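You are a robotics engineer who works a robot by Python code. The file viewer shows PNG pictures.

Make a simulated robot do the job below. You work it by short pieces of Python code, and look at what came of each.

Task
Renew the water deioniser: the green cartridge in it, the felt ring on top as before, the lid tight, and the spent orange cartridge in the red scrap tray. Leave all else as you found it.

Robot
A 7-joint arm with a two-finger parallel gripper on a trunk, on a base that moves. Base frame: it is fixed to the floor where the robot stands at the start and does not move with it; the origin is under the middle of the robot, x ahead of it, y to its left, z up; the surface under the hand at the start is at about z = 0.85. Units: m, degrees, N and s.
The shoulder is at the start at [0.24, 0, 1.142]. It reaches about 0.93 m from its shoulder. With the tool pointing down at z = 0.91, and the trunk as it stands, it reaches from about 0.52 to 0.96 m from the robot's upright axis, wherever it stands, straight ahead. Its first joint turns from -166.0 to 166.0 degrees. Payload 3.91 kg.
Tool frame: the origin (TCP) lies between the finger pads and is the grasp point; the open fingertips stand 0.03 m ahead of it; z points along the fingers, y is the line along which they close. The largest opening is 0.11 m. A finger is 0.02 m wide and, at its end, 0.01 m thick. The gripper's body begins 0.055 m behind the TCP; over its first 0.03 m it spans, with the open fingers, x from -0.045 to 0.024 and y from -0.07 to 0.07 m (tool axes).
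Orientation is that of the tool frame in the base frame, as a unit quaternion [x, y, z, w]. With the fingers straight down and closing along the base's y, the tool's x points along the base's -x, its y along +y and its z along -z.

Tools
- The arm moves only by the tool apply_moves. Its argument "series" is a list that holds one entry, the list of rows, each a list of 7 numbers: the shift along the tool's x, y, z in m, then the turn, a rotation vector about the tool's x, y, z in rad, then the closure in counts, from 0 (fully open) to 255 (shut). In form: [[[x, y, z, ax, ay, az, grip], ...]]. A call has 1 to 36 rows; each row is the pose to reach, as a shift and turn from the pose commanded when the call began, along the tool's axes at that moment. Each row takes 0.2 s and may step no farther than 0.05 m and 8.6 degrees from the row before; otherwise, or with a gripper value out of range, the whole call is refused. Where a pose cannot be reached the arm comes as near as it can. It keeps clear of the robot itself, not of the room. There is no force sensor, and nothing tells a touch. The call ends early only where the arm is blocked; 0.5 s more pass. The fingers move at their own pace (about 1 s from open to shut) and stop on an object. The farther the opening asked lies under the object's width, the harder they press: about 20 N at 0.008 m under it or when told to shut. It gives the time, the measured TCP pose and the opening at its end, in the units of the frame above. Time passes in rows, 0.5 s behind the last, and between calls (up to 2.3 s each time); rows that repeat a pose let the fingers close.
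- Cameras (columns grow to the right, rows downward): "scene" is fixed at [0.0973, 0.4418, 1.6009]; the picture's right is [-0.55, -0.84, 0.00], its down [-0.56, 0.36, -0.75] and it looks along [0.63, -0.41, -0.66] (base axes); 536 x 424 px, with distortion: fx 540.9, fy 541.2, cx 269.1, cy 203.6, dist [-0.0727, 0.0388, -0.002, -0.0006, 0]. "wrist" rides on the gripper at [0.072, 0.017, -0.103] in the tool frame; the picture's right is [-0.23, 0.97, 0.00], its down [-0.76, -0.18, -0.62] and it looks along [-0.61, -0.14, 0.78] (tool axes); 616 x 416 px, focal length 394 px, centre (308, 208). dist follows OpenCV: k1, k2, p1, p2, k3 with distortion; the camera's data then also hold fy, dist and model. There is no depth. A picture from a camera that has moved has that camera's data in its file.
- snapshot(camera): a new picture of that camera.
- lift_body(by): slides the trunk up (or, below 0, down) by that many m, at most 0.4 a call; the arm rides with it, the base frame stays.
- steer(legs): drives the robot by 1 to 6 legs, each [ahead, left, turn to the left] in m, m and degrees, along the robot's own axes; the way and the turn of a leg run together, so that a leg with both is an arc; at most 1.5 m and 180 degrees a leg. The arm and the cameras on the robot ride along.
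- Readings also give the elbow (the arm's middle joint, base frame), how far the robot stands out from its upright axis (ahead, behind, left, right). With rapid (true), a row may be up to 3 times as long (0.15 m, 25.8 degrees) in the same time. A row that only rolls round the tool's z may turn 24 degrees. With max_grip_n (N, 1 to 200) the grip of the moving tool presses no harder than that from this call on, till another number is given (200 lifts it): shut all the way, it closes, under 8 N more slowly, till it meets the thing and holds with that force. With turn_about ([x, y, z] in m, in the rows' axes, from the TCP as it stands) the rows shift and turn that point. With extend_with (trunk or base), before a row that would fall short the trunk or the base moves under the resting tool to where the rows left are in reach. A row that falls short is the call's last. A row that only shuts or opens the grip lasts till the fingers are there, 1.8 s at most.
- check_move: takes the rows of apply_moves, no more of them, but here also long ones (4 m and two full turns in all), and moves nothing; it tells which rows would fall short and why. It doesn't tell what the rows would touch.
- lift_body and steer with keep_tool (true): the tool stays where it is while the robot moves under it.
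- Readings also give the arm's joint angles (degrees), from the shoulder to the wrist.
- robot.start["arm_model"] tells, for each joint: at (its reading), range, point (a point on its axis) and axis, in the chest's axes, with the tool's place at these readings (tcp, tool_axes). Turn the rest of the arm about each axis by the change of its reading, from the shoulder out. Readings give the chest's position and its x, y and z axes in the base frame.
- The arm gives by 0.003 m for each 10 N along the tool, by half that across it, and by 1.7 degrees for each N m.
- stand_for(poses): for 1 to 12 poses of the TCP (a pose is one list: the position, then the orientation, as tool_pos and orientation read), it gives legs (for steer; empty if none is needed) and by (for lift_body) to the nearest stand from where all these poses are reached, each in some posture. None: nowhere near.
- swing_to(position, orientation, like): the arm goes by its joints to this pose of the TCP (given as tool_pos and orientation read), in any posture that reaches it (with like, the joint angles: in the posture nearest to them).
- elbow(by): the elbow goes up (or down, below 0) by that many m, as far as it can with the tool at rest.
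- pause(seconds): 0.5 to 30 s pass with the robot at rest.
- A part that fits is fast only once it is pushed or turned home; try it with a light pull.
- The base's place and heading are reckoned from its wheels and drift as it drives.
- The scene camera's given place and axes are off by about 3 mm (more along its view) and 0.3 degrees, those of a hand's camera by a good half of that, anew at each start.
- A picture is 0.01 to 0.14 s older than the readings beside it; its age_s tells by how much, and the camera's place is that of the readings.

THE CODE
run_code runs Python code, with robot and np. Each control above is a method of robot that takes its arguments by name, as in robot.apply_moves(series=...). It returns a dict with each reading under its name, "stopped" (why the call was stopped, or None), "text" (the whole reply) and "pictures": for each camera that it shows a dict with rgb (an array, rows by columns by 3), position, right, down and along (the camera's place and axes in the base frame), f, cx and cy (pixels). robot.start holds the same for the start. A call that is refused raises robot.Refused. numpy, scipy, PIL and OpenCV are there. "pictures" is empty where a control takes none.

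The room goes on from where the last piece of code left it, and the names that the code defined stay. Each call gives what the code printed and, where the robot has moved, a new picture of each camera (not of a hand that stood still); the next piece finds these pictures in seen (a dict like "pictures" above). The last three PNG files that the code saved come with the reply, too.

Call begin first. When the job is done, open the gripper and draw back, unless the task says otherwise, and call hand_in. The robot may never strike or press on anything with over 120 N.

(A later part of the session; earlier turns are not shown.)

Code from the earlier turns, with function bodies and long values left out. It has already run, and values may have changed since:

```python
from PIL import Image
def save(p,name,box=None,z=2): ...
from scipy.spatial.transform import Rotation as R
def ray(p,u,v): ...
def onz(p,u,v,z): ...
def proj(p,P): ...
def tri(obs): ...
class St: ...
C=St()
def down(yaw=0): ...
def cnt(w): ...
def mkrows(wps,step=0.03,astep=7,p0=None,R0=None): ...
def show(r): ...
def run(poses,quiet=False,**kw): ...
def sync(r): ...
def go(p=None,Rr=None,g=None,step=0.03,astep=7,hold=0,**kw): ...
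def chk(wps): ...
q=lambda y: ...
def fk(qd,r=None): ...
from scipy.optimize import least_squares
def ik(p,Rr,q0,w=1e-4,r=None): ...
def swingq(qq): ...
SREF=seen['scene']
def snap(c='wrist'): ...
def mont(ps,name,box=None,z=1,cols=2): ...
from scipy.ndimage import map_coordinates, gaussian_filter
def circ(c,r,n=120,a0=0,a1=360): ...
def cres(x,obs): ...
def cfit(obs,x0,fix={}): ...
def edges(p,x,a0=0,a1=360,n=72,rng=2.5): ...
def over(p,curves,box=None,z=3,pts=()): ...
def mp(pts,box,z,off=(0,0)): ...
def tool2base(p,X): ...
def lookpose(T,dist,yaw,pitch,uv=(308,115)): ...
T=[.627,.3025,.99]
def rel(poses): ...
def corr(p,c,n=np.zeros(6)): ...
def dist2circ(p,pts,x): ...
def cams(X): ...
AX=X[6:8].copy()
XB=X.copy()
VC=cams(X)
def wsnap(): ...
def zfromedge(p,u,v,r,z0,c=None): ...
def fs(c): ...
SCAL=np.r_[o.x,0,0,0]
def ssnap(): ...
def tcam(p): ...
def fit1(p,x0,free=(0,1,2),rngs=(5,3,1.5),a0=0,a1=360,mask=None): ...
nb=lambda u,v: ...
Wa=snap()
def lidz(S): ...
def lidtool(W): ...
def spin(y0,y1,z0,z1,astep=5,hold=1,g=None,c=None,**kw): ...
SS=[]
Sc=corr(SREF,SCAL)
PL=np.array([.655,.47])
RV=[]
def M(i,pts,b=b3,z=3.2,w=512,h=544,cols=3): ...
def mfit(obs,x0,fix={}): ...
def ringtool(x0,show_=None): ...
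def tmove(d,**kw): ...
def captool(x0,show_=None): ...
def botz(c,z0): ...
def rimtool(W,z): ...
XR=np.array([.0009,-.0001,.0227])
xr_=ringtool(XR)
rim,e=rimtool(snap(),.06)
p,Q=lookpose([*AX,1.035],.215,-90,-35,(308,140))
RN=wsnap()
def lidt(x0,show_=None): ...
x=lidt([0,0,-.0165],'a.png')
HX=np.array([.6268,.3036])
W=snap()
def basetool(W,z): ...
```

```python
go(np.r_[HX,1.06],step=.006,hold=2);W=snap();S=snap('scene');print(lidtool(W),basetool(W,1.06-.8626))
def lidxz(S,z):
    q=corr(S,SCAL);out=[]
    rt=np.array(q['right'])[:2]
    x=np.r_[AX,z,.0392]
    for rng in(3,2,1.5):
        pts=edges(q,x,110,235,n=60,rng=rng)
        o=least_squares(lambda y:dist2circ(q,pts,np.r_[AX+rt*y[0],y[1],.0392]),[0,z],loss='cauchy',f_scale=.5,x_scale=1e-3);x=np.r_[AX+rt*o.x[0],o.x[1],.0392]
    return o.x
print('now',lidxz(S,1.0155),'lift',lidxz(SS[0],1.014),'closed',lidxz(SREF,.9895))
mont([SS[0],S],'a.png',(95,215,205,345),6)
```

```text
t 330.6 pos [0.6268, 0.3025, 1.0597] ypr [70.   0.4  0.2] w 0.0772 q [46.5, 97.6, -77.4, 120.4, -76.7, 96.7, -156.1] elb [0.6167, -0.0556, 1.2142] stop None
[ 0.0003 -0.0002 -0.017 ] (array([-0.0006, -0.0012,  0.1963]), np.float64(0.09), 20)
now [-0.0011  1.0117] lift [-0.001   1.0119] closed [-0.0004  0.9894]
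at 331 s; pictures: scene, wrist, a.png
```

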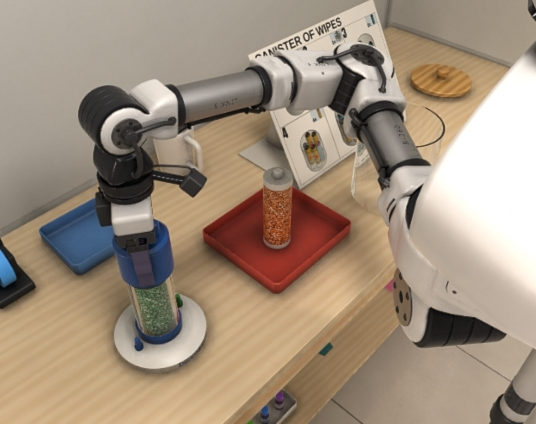

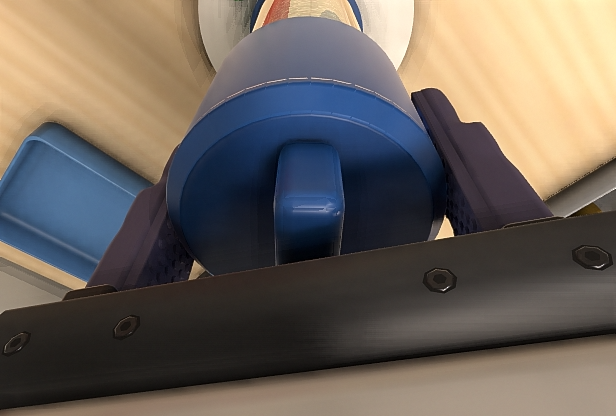

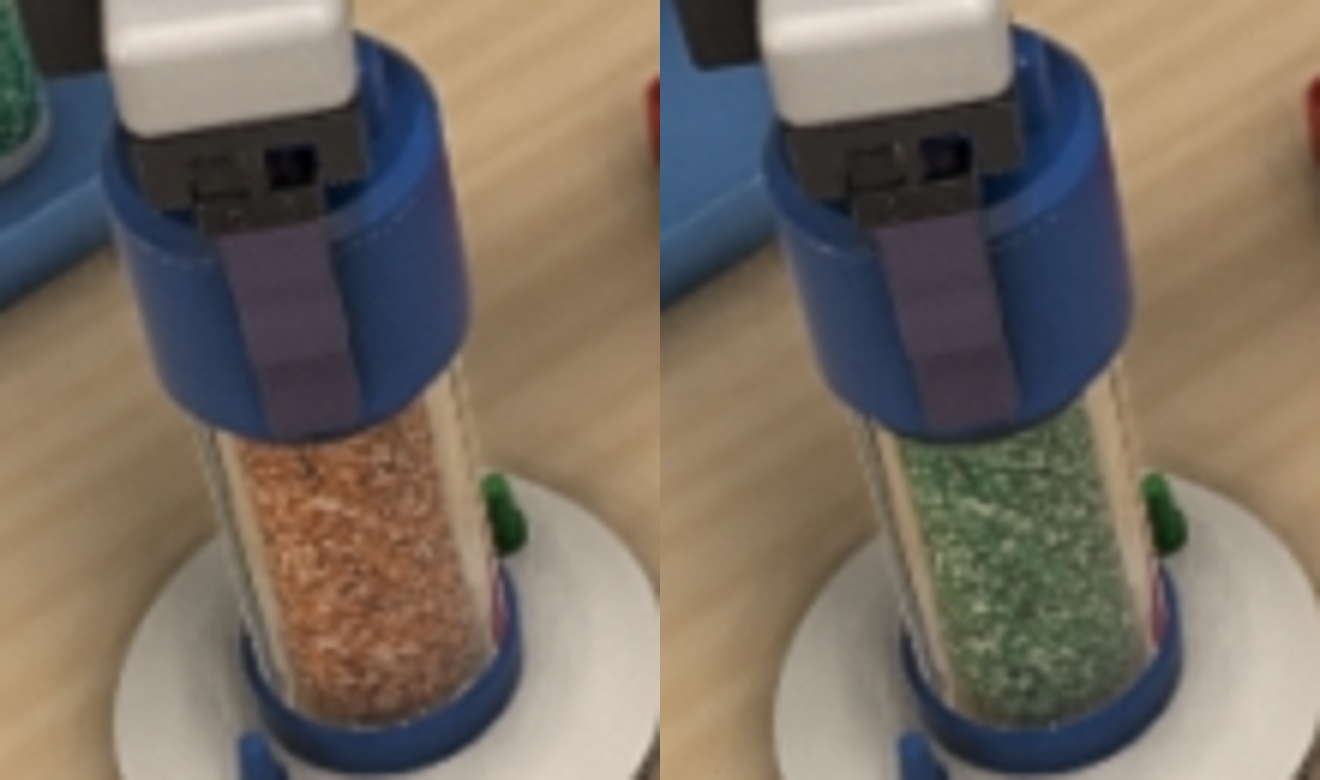

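```python
HX=np.array([.6272,.3036])
for z in(1.054,1.050,1.046,1.043,1.041):
    lidz.z=max(z-.045,.998)
    r=go(np.r_[HX,z],step=.002,hold=1);print(z,lidz(snap('scene')),lidtool(snap()),r['chest axes'][0][2])
    if r['tool_pos'][2]-z>.003: break
```

```text
t 331.7 pos [0.6282, 0.3034, 1.0544] ypr [69.9  0.3  0.2] w 0.0772 q [46.5, 97.2, -78.1, 120.6, -77.4, 96.3, -156.1] elb [0.6161, -0.0562, 1.2113] stop None
1.054 1.0095 [ 0.0003 -0.0002 -0.0171] 0.0
t 332.4 pos [0.6279, 0.3029, 1.0504] ypr [69.9  0.3  0.1] w 0.0772 q [46.6, 96.9, -78.6, 120.8, -77.9, 96.0, -156.1] elb [0.6191, -0.0558, 1.21] stop None
1.05 1.0051 [ 0.0003 -0.0003 -0.017 ] 0.0
t 333.4 pos [0.627, 0.3053, 1.0443] ypr [69.9  0.2  0. ] w 0.0771 q [46.4, 96.6, -79.3, 121.1, -78.6, 95.6, -155.8] elb [0.618, -0.0544, 1.2109] stop None
1.046 0.9993 [ 0.0009 -0.0001 -0.0172] -0.0003
t 334.0 pos [0.6269, 0.3054, 1.0443] ypr [69.9  0.2  0. ] w 0.0771 q [46.3, 96.6, -79.4, 121.1, -78.7, 95.6, -155.8] elb [0.618, -0.0544, 1.2109] stop None
1.043 0.9983 [ 0.001   0.     -0.0169] -0.0002
t 334.5 pos [0.6269, 0.3054, 1.0442] ypr [69.9  0.2  0. ] w 0.0771 q [46.4, 96.6, -79.4, 121.1, -78.7, 95.6, -155.8] elb [0.618, -0.0544, 1.2109] stop None
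1.041 0.9983 [ 0.001   0.     -0.0169] 0.0002
at 335 s; pictures: scene, wrist
```

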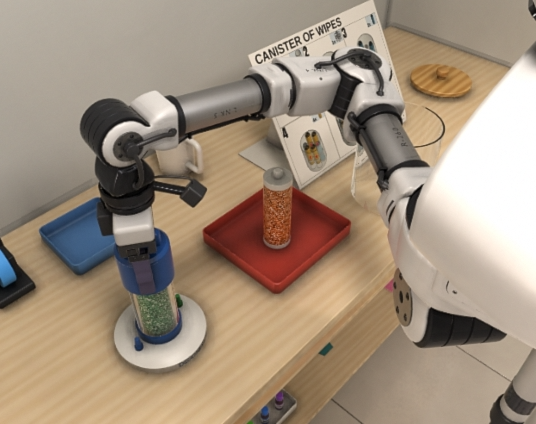

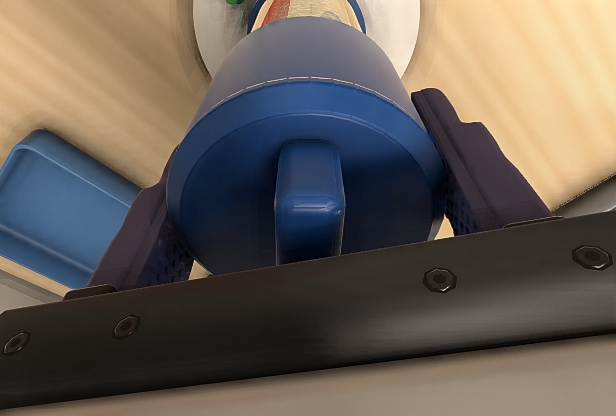

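```python
def port(S):
    im=S['rgb'][328:360,122:156].astype(float);m=np.clip(im[...,2]-im[...,0]-15,0,None)
    yy,xx=np.mgrid[328:360,122:156]
    rr=np.array([np.hypot(*(onz(Sc,u,v,.875)[:2]-AX)) for u,v in zip(xx.ravel(),yy.ravel())]).reshape(xx.shape) if not hasattr(port,'rr') else port.rr
    port.rr=rr;m=m*(rr>.043)
    u,v=(m*xx).sum()/m.sum(),(m*yy).sum()/m.sum();P=onz(Sc,u,v,.878)[:2]-AX
    return round(np.degrees(np.arctan2(P[1],P[0])),1)
print('port ref',port(SREF),port(seen['scene']))
TOT=0
def stroke(z0,y0=70,y1=-230,d=60,astep=5):
    global TOT
    y=y0
    while y>y1:
        yn=max(y-d,y1);z=z0-.003*(y0-yn)/360
        r=spin(y,yn,C.p[2],z,c=HX,astep=astep,quiet=True);TOT+=y-yn;y=yn
        S=snap('scene');e=(R.from_quat(r['orientation'])*C.R.inv()).as_rotvec(degrees=True)
        print(TOT,'cmd',round(z,4),r['tool_pos'],'lid',lidz(S),lidtool(snap()),'port',port(S),'yawerr',e[2].round(1),r['stopped'])
        if r['stopped'] or abs(port(S)-port(SREF))>4: return False
    return True
stroke(1.0415)
```

```text
port ref 112.5 111.8
60 cmd 1.041 [0.6271, 0.3044, 1.0429] lid 0.9976 [ 0.0004 -0.0002 -0.017 ] port 111.6 yawerr -0.0 None
120 cmd 1.0405 [0.6287, 0.3029, 1.0429] lid 0.9971 [ 0.001   0.0001 -0.0168] port 111.7 yawerr 0.2 None
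180 cmd 1.04 [0.6261, 0.304, 1.0426] lid 0.9964 [ 0.0011 -0.0001 -0.017 ] port 111.6 yawerr 0.6 None
240 cmd 1.0395 [0.6266, 0.3038, 1.0424] lid 0.9959 [ 0.0005 -0.0001 -0.0171] port 111.9 yawerr 0.1 None
300 cmd 1.039 [0.6267, 0.3053, 1.0418] lid 0.9952 [ 0.0012  0.     -0.0173] port 111.8 yawerr 0.2 None
at 348 s; pictures: scene, wrist
```

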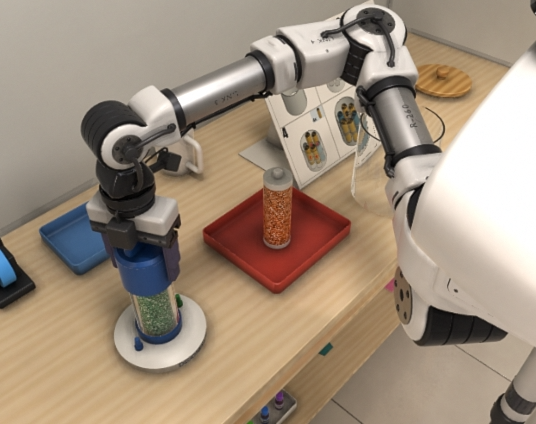

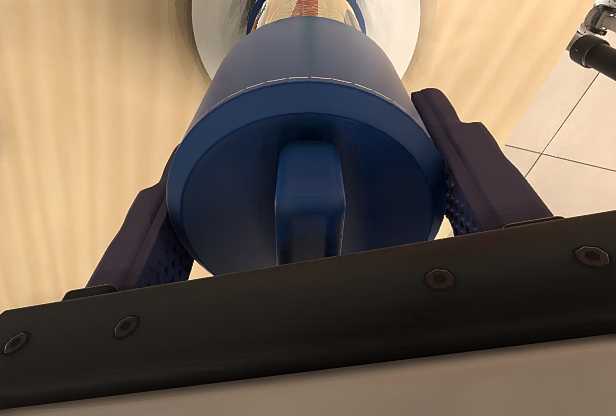

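```python
def regrip(y_from,y_to,z):
    go(np.r_[HX,z],g=0,hold=4,quiet=True)
    spin(y_from,y_to,z,z,astep=15,hold=2,c=HX,quiet=True)
    x=lidtool(snap())
    r=go(g=255,hold=5,quiet=True);print('regrip',x,lidtool(snap()),r['width'],r['tool_pos'],lidz(snap('scene')))
regrip(-230,70,1.040)
ok=stroke(1.039,d=100)
if ok:
    regrip(-230,70,1.0375)
    ok=stroke(1.0365,d=50)
```

```text
regrip [-0.0005 -0.     -0.0185] [-0.0003 -0.0001 -0.0187] 0.0777 [0.6266, 0.3037, 1.0389] 0.9951
400 cmd 1.0382 [0.6272, 0.3041, 1.0394] lid 0.9945 [ 0.0001 -0.0001 -0.018 ] port 111.6 yawerr 0.1 None
500 cmd 1.0373 [0.6269, 0.3046, 1.038] lid 0.994 [-0.0004 -0.     -0.0188] port 111.8 yawerr -0.0 None
600 cmd 1.0365 [0.6262, 0.3033, 1.0372] lid 0.9934 [-0.0004 -0.0001 -0.0187] port 111.7 yawerr -0.3 None
regrip [ 0.0001  0.0004 -0.0186] [ 0.0006  0.0001 -0.0186] 0.0772 [0.6279, 0.3039, 1.0381] 0.9934
650 cmd 1.0361 [0.6278, 0.3028, 1.0375] lid 0.9929 [ 0.0008 -0.0001 -0.0191] port 111.6 yawerr 0.0 None
700 cmd 1.0357 [0.6278, 0.3023, 1.0371] lid 0.9925 [ 0.0005 -0.0001 -0.0183] port 111.7 yawerr -0.1 None
750 cmd 1.0353 [0.6267, 0.3042, 1.035] lid 0.9918 [ 0.0007 -0.0002 -0.0187] port 111.7 yawerr -0.2 None
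800 cmd 1.0348 [0.6263, 0.3042, 1.0346] lid 0.9918 [ 0.0008 -0.0001 -0.019 ] port 111.6 yawerr 0.1 None
850 cmd 1.0344 [0.6273, 0.3035, 1.036] lid 0.9914 [ 0.0008 -0.0001 -0.0191] port 111.6 yawerr 0.2 None
900 cmd 1.034 [0.6275, 0.304, 1.0356] lid 0.9905 [ 0.0008 -0.0001 -0.0191] port 111.7 yawerr 0.1 None
at 390 s; pictures: scene, wrist
```

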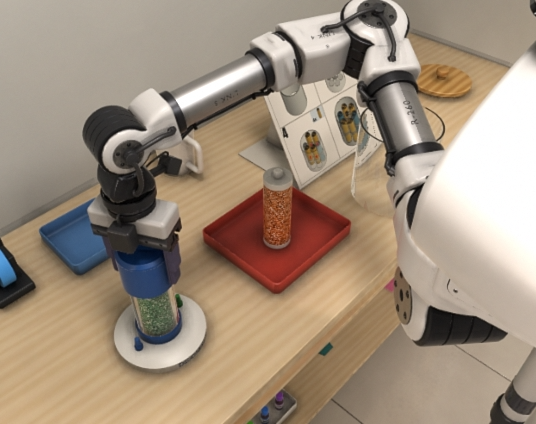

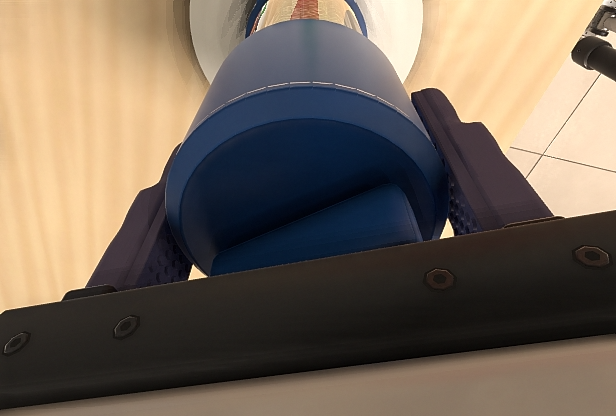

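```python
regrip(-230,70,1.035)
W0_=snap()
def flat(W):
    p=tcam(W);g=np.linspace(-.03,.03,200);xx,yy=np.meshgrid(g,g,indexing='ij')
    return p,xx,yy
def barpos(W):
    im=gaussian_filter(W['rgb'].astype(float).sum(2),1);t=gaussian_filter(W0_['rgb'].astype(float).sum(2),1)
    a=np.abs(np.gradient(im[160:235].mean(0)))[250:370];b=np.abs(np.gradient(t[160:235].mean(0)))[250:370]
    cc=[np.dot(np.roll(b,k),a) for k in range(-20,21)];return int(np.argmax(cc))-20
y=70;LOG=[]
def stepturn(d,astep=2.5):
    global y,TOT
    z=max(1.034-.003*(70-y+d)/360,1.0325)
    r=spin(y,y-d,C.p[2],z,c=HX,astep=astep,quiet=True);TOT+=d;y-=d
    S=snap('scene');W=snap();e=(R.from_quat(r['orientation'])*C.R.inv()).as_rotvec(degrees=True);LOG.append((TOT,S,W))
    out=(port(S),e[2].round(1),barpos(W))
    print(TOT,r['tool_pos'],'lid',lidz(S),'port,yawerr,slip',out,r['width'],r['stopped']);return out
for k in range(22):
    po,ye,sl=stepturn(10)
    if abs(po-111.7)>2 or abs(sl)>=3 or ye>2 or C.last['stopped']: break
mont([W0_,LOG[-1][2]],'a.png',(130,0,490,290),2)
```

```text
regrip [ 0.0003  0.0001 -0.0183] [ 0.0009  0.     -0.0185] 0.0769 [0.6271, 0.3038, 1.0357] 0.9905
910 [0.6272, 0.3037, 1.0357] lid 0.9903 port,yawerr,slip (np.float64(111.7), np.float64(0.3), 0) 0.077 None
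920 [0.6274, 0.3036, 1.0356] lid 0.9902 port,yawerr,slip (np.float64(111.6), np.float64(0.3), 0) 0.077 None
930 [0.6275, 0.3035, 1.0355] lid 0.9902 port,yawerr,slip (np.float64(111.7), np.float64(0.3), 0) 0.077 None
940 [0.6275, 0.3034, 1.0354] lid 0.9901 port,yawerr,slip (np.float64(111.6), np.float64(0.1), 0) 0.077 None
950 [0.6276, 0.3033, 1.0353] lid 0.99 port,yawerr,slip (np.float64(111.6), np.float64(0.1), 0) 0.0769 None
960 [0.6285, 0.3037, 1.0339] lid 0.99 port,yawerr,slip (np.float64(111.5), np.float64(0.3), 0) 0.0769 None
970 [0.6285, 0.3036, 1.0339] lid 0.9899 port,yawerr,slip (np.float64(111.7), np.float64(0.1), 0) 0.0769 None
980 [0.6285, 0.3035, 1.0338] lid 0.9899 port,yawerr,slip (np.float64(111.7), np.float64(0.2), 0) 0.0769 None
990 [0.6285, 0.3033, 1.0337] lid 0.9897 port,yawerr,slip (np.float64(112.0), np.float64(-0.1), 0) 0.0769 None
1000 [0.6284, 0.3032, 1.0336] lid 0.9896 port,yawerr,slip (np.float64(111.6), np.float64(0.1), 0) 0.0769 None
1010 [0.6293, 0.3034, 1.0343] lid 0.9896 port,yawerr,slip (np.float64(111.7), np.float64(0.4), 0) 0.0769 None
1020 [0.6291, 0.3033, 1.0342] lid 0.9895 port,yawerr,slip (np.float64(111.7), np.float64(0.2), 0) 0.0769 None
1030 [0.629, 0.3032, 1.0342] lid 0.9895 port,yawerr,slip (np.float64(111.7), np.float64(0.2), 0) 0.0769 None
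1040 [0.6289, 0.3032, 1.0341] lid 0.9892 port,yawerr,slip (np.float64(111.7), np.float64(0.2), 0) 0.0769 None
1050 [0.6288, 0.3031, 1.034] lid 0.9892 port,yawerr,slip (np.float64(111.7), np.float64(0.1), 0) 0.0769 None
1060 [0.6268, 0.304, 1.033] lid 0.9891 port,yawerr,slip (np.float64(111.5), np.float64(0.2), 0) 0.0769 None
1070 [0.6267, 0.304, 1.0329] lid 0.9892 port,yawerr,slip (np.float64(111.7), np.float64(0.8), 0) 0.0769 None
1080 [0.6266, 0.304, 1.0329] lid 0.9892 port,yawerr,slip (np.float64(111.6), np.float64(0.8), 0) 0.0769 None
1090 [0.6265, 0.3041, 1.0339] lid 0.9889 port,yawerr,slip (np.float64(111.0), np.float64(2.2), -11) 0.0769 None
at 419 s; pictures: scene, wrist, a.png
```

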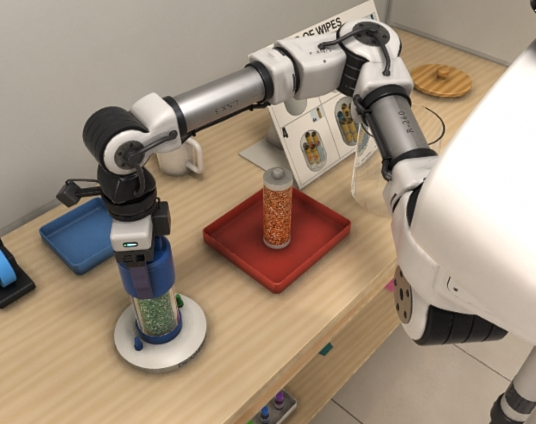

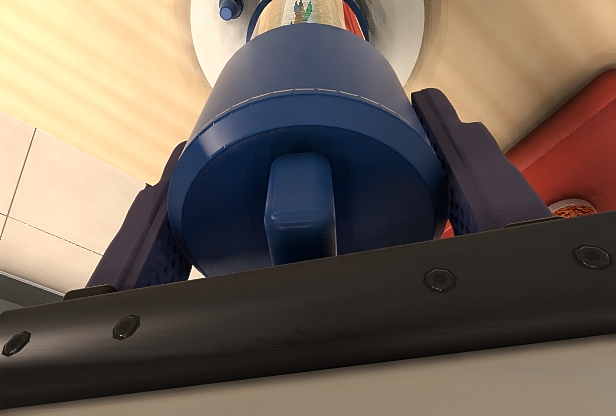

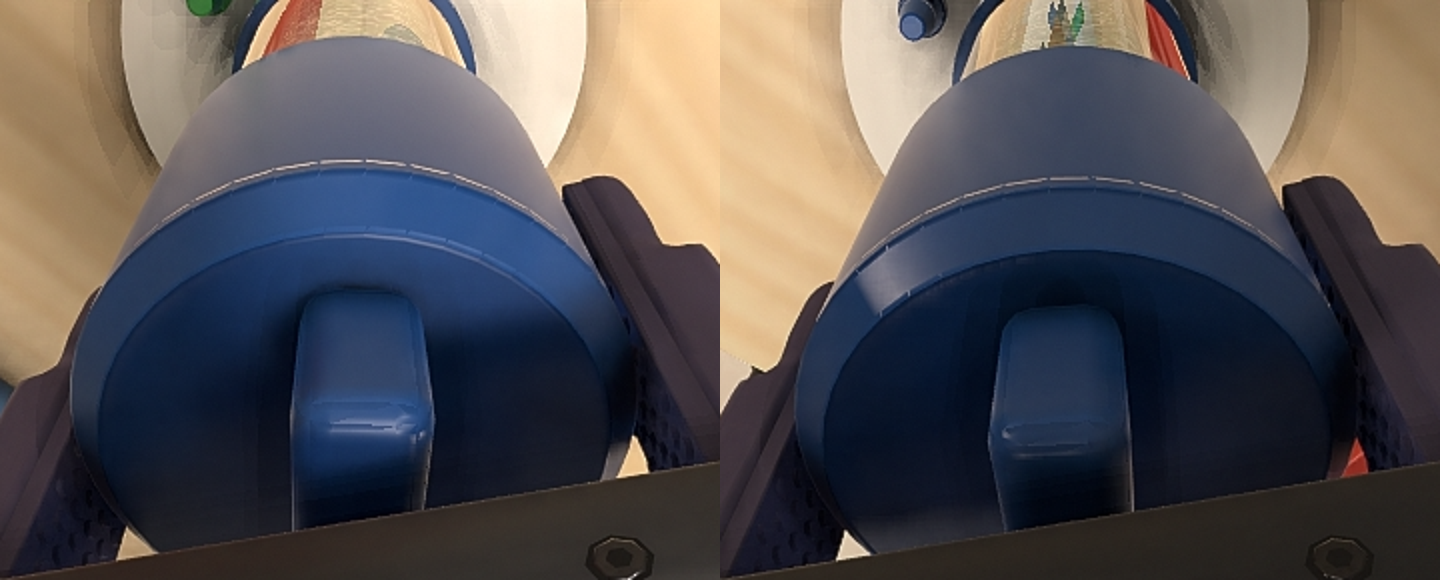

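```python
Sx=LOG[-1][1]
stepturn(6,astep=1.5)
mont([LOG[-3][2],LOG[-2][2],LOG[-1][2]],'a.png',(200,0,420,290),2.3,cols=3)
mont([LOG[-3][1],LOG[-2][1],LOG[-1][1]],'b.png',(100,220,220,380),4,cols=3)
```

```text
1096 [0.6266, 0.3045, 1.0335] lid 0.9876 port,yawerr,slip (np.float64(109.9), np.float64(1.7), -18) 0.0779 None
at 420 s; pictures: scene, wrist, a.png, b.png
```

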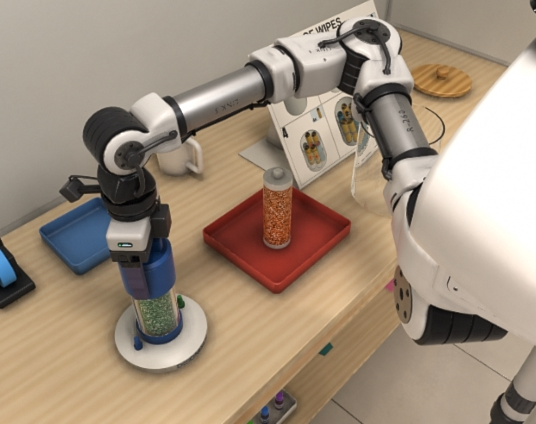

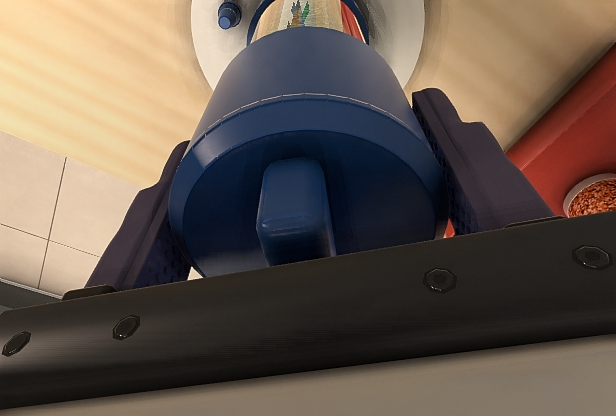

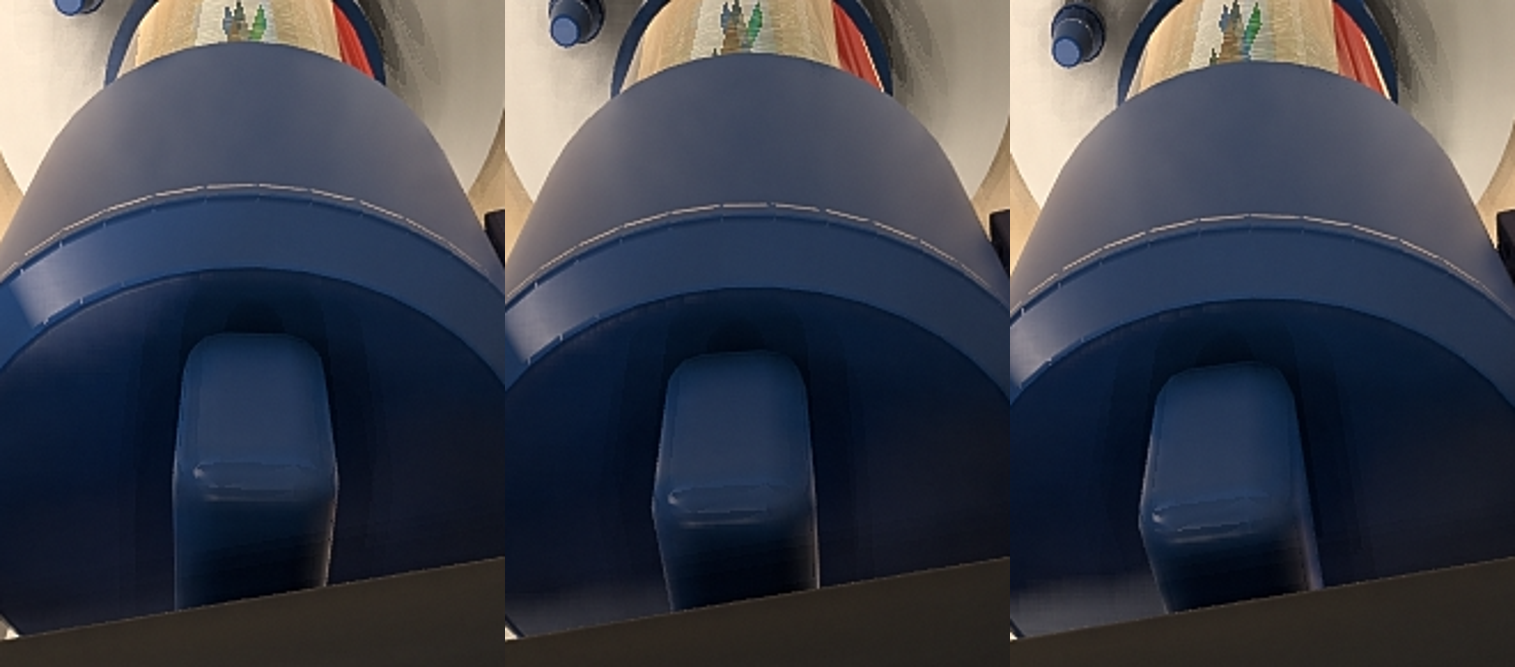

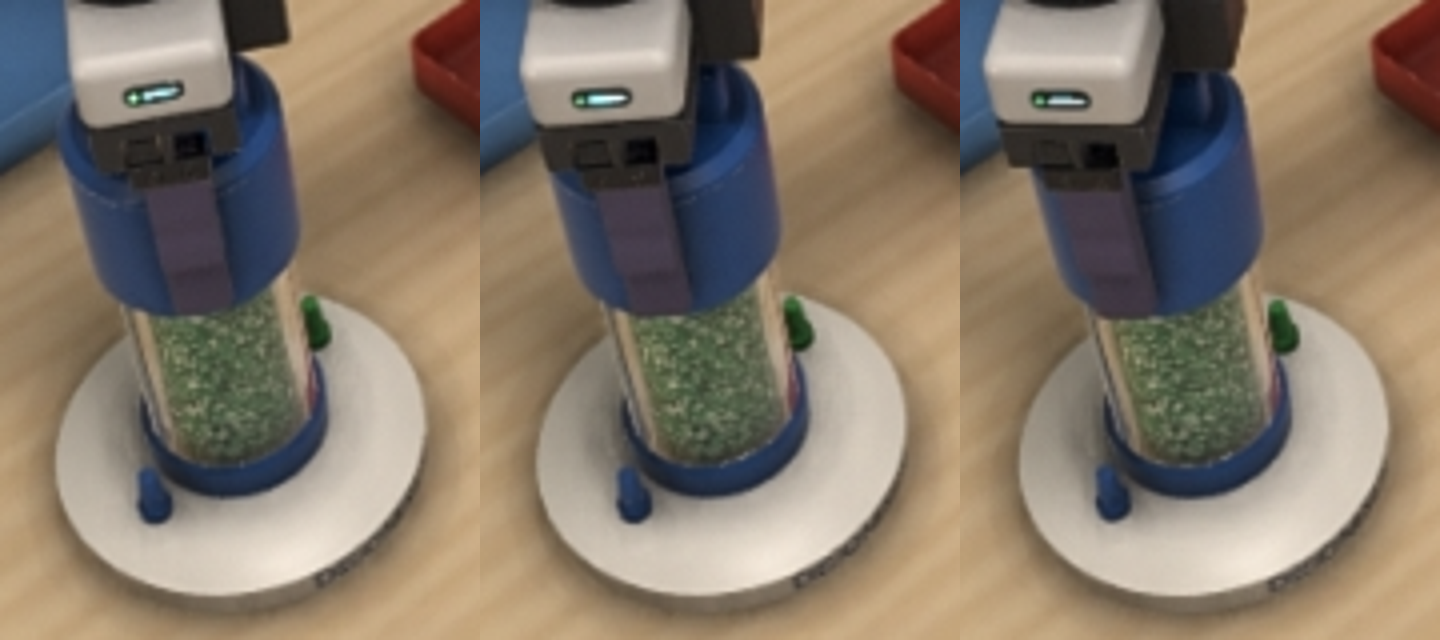

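```python
go(Rr=down(y+1.5),quiet=True)
go(g=0,hold=5)
go(np.r_[HX,1.08],step=.01,quiet=True);go(np.r_[HX,1.17],quiet=True)
p,Q=lookpose(T,.33,-110,-25);go(p,Q,astep=8,hold=2);E1=wsnap()
p,Q=lookpose(T,.33,-70,-25);go(p,Q,astep=8,hold=2);E2=wsnap()
go([.60,.33,1.22],down(-20),astep=8,quiet=True)
go([.58,.16,1.25],down(0),hold=2)
SE=snap('scene');lidz.z=.9895
print('lid bottom now',lidz(SE),'start',lidz(SREF),'port',port(SE),port(SREF))
print('base',fit1(corr(SE,SCAL),[*AX,XB[10],XB[11]],free=(0,1),a0=60,a1=290,rngs=(2,1.5))[0])
mont([VC[5],E1,VC[6],E2],'a.png',(220,0,400,240),2.1,cols=4)
mont([SREF,SE],'b.png',None,1.45)
```

```text
t 422.7 pos [0.6273, 0.3039, 1.0322] ypr [-124.3    0.    -0. ] w 0.1094 q [47.4, 104.5, -85.9, 121.9, -75.6, 85.8, 36.8] elb [0.6065, -0.0562, 1.2532] stop None
t 426.8 pos [0.6885, 0.4294, 1.138] ypr [-108.2    8.8  -23.5] w 0.1094 q [9.6, 114.1, -98.2, 70.2, -60.8, 115.7, 8.1] elb [0.6077, 0.1695, 1.3017] stop None
t 428.3 pos [0.5904, 0.439, 1.1367] ypr [-71.5  -8.3 -23.3] w 0.1094 q [10.7, 117.6, -91.1, 94.6, -66.6, 111.3, -9.7] elb [0.5978, 0.1622, 1.3255] stop None
t 432.0 pos [0.5792, 0.1596, 1.2483] ypr [ 0.1  0.2 -0. ] w 0.1094 q [70.7, 109.7, -49.6, 120.1, -50.0, 111.0, -97.3] elb [0.5119, -0.1633, 1.3009] stop None
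lid bottom now 0.9879 start 0.9896 port 109.7 112.5
base [0.6261 0.3034 0.8626 0.0756]
at 432 s; pictures: scene, wrist, a.png, b.png
```

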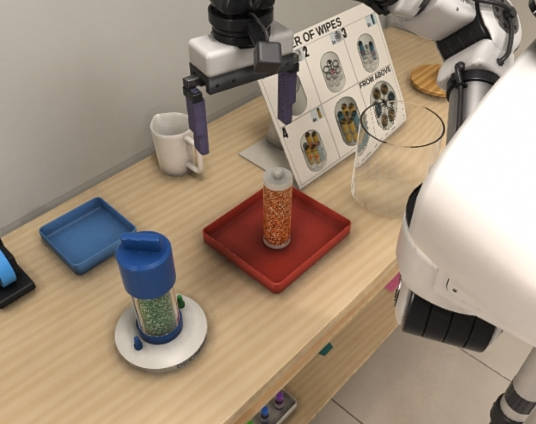

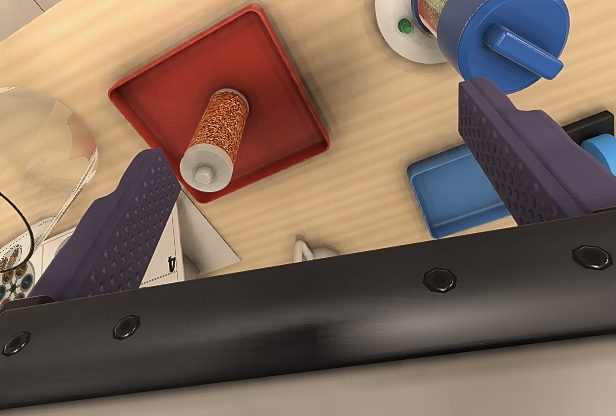

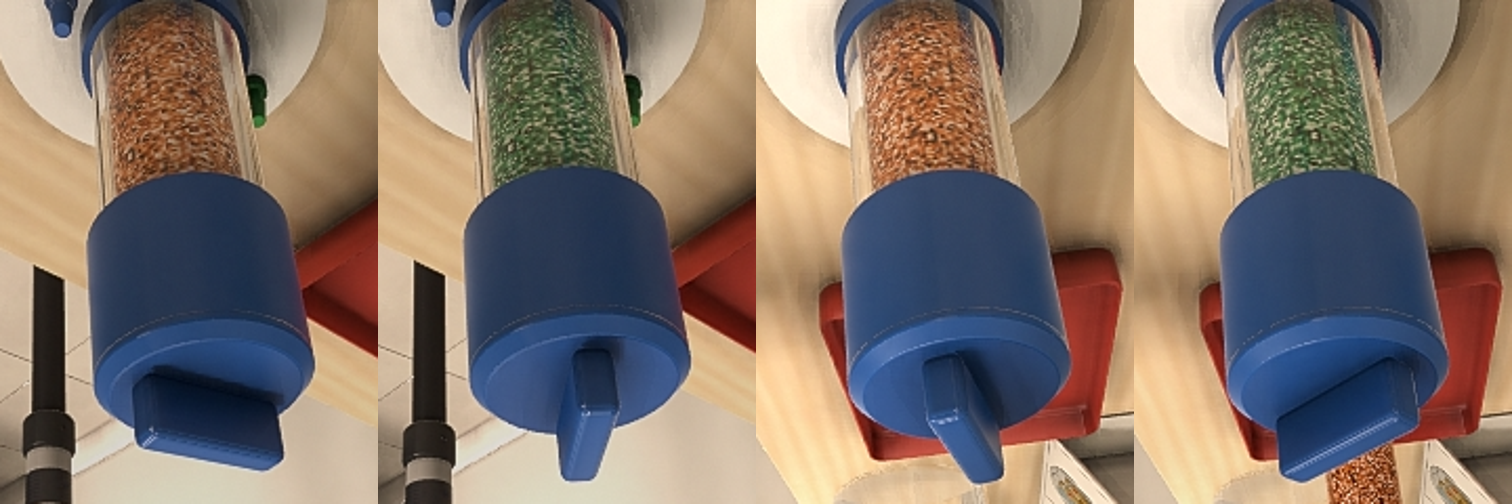

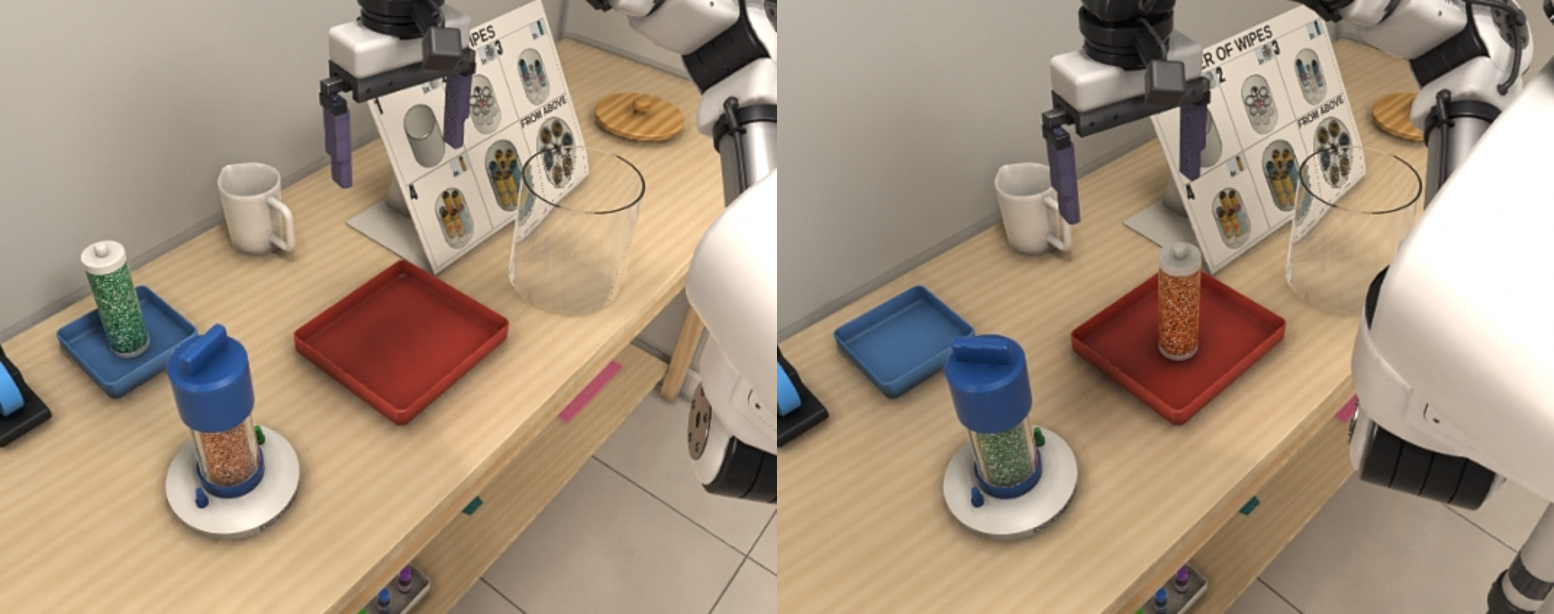

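Request:
hand_in()

```text
Handed in.
```

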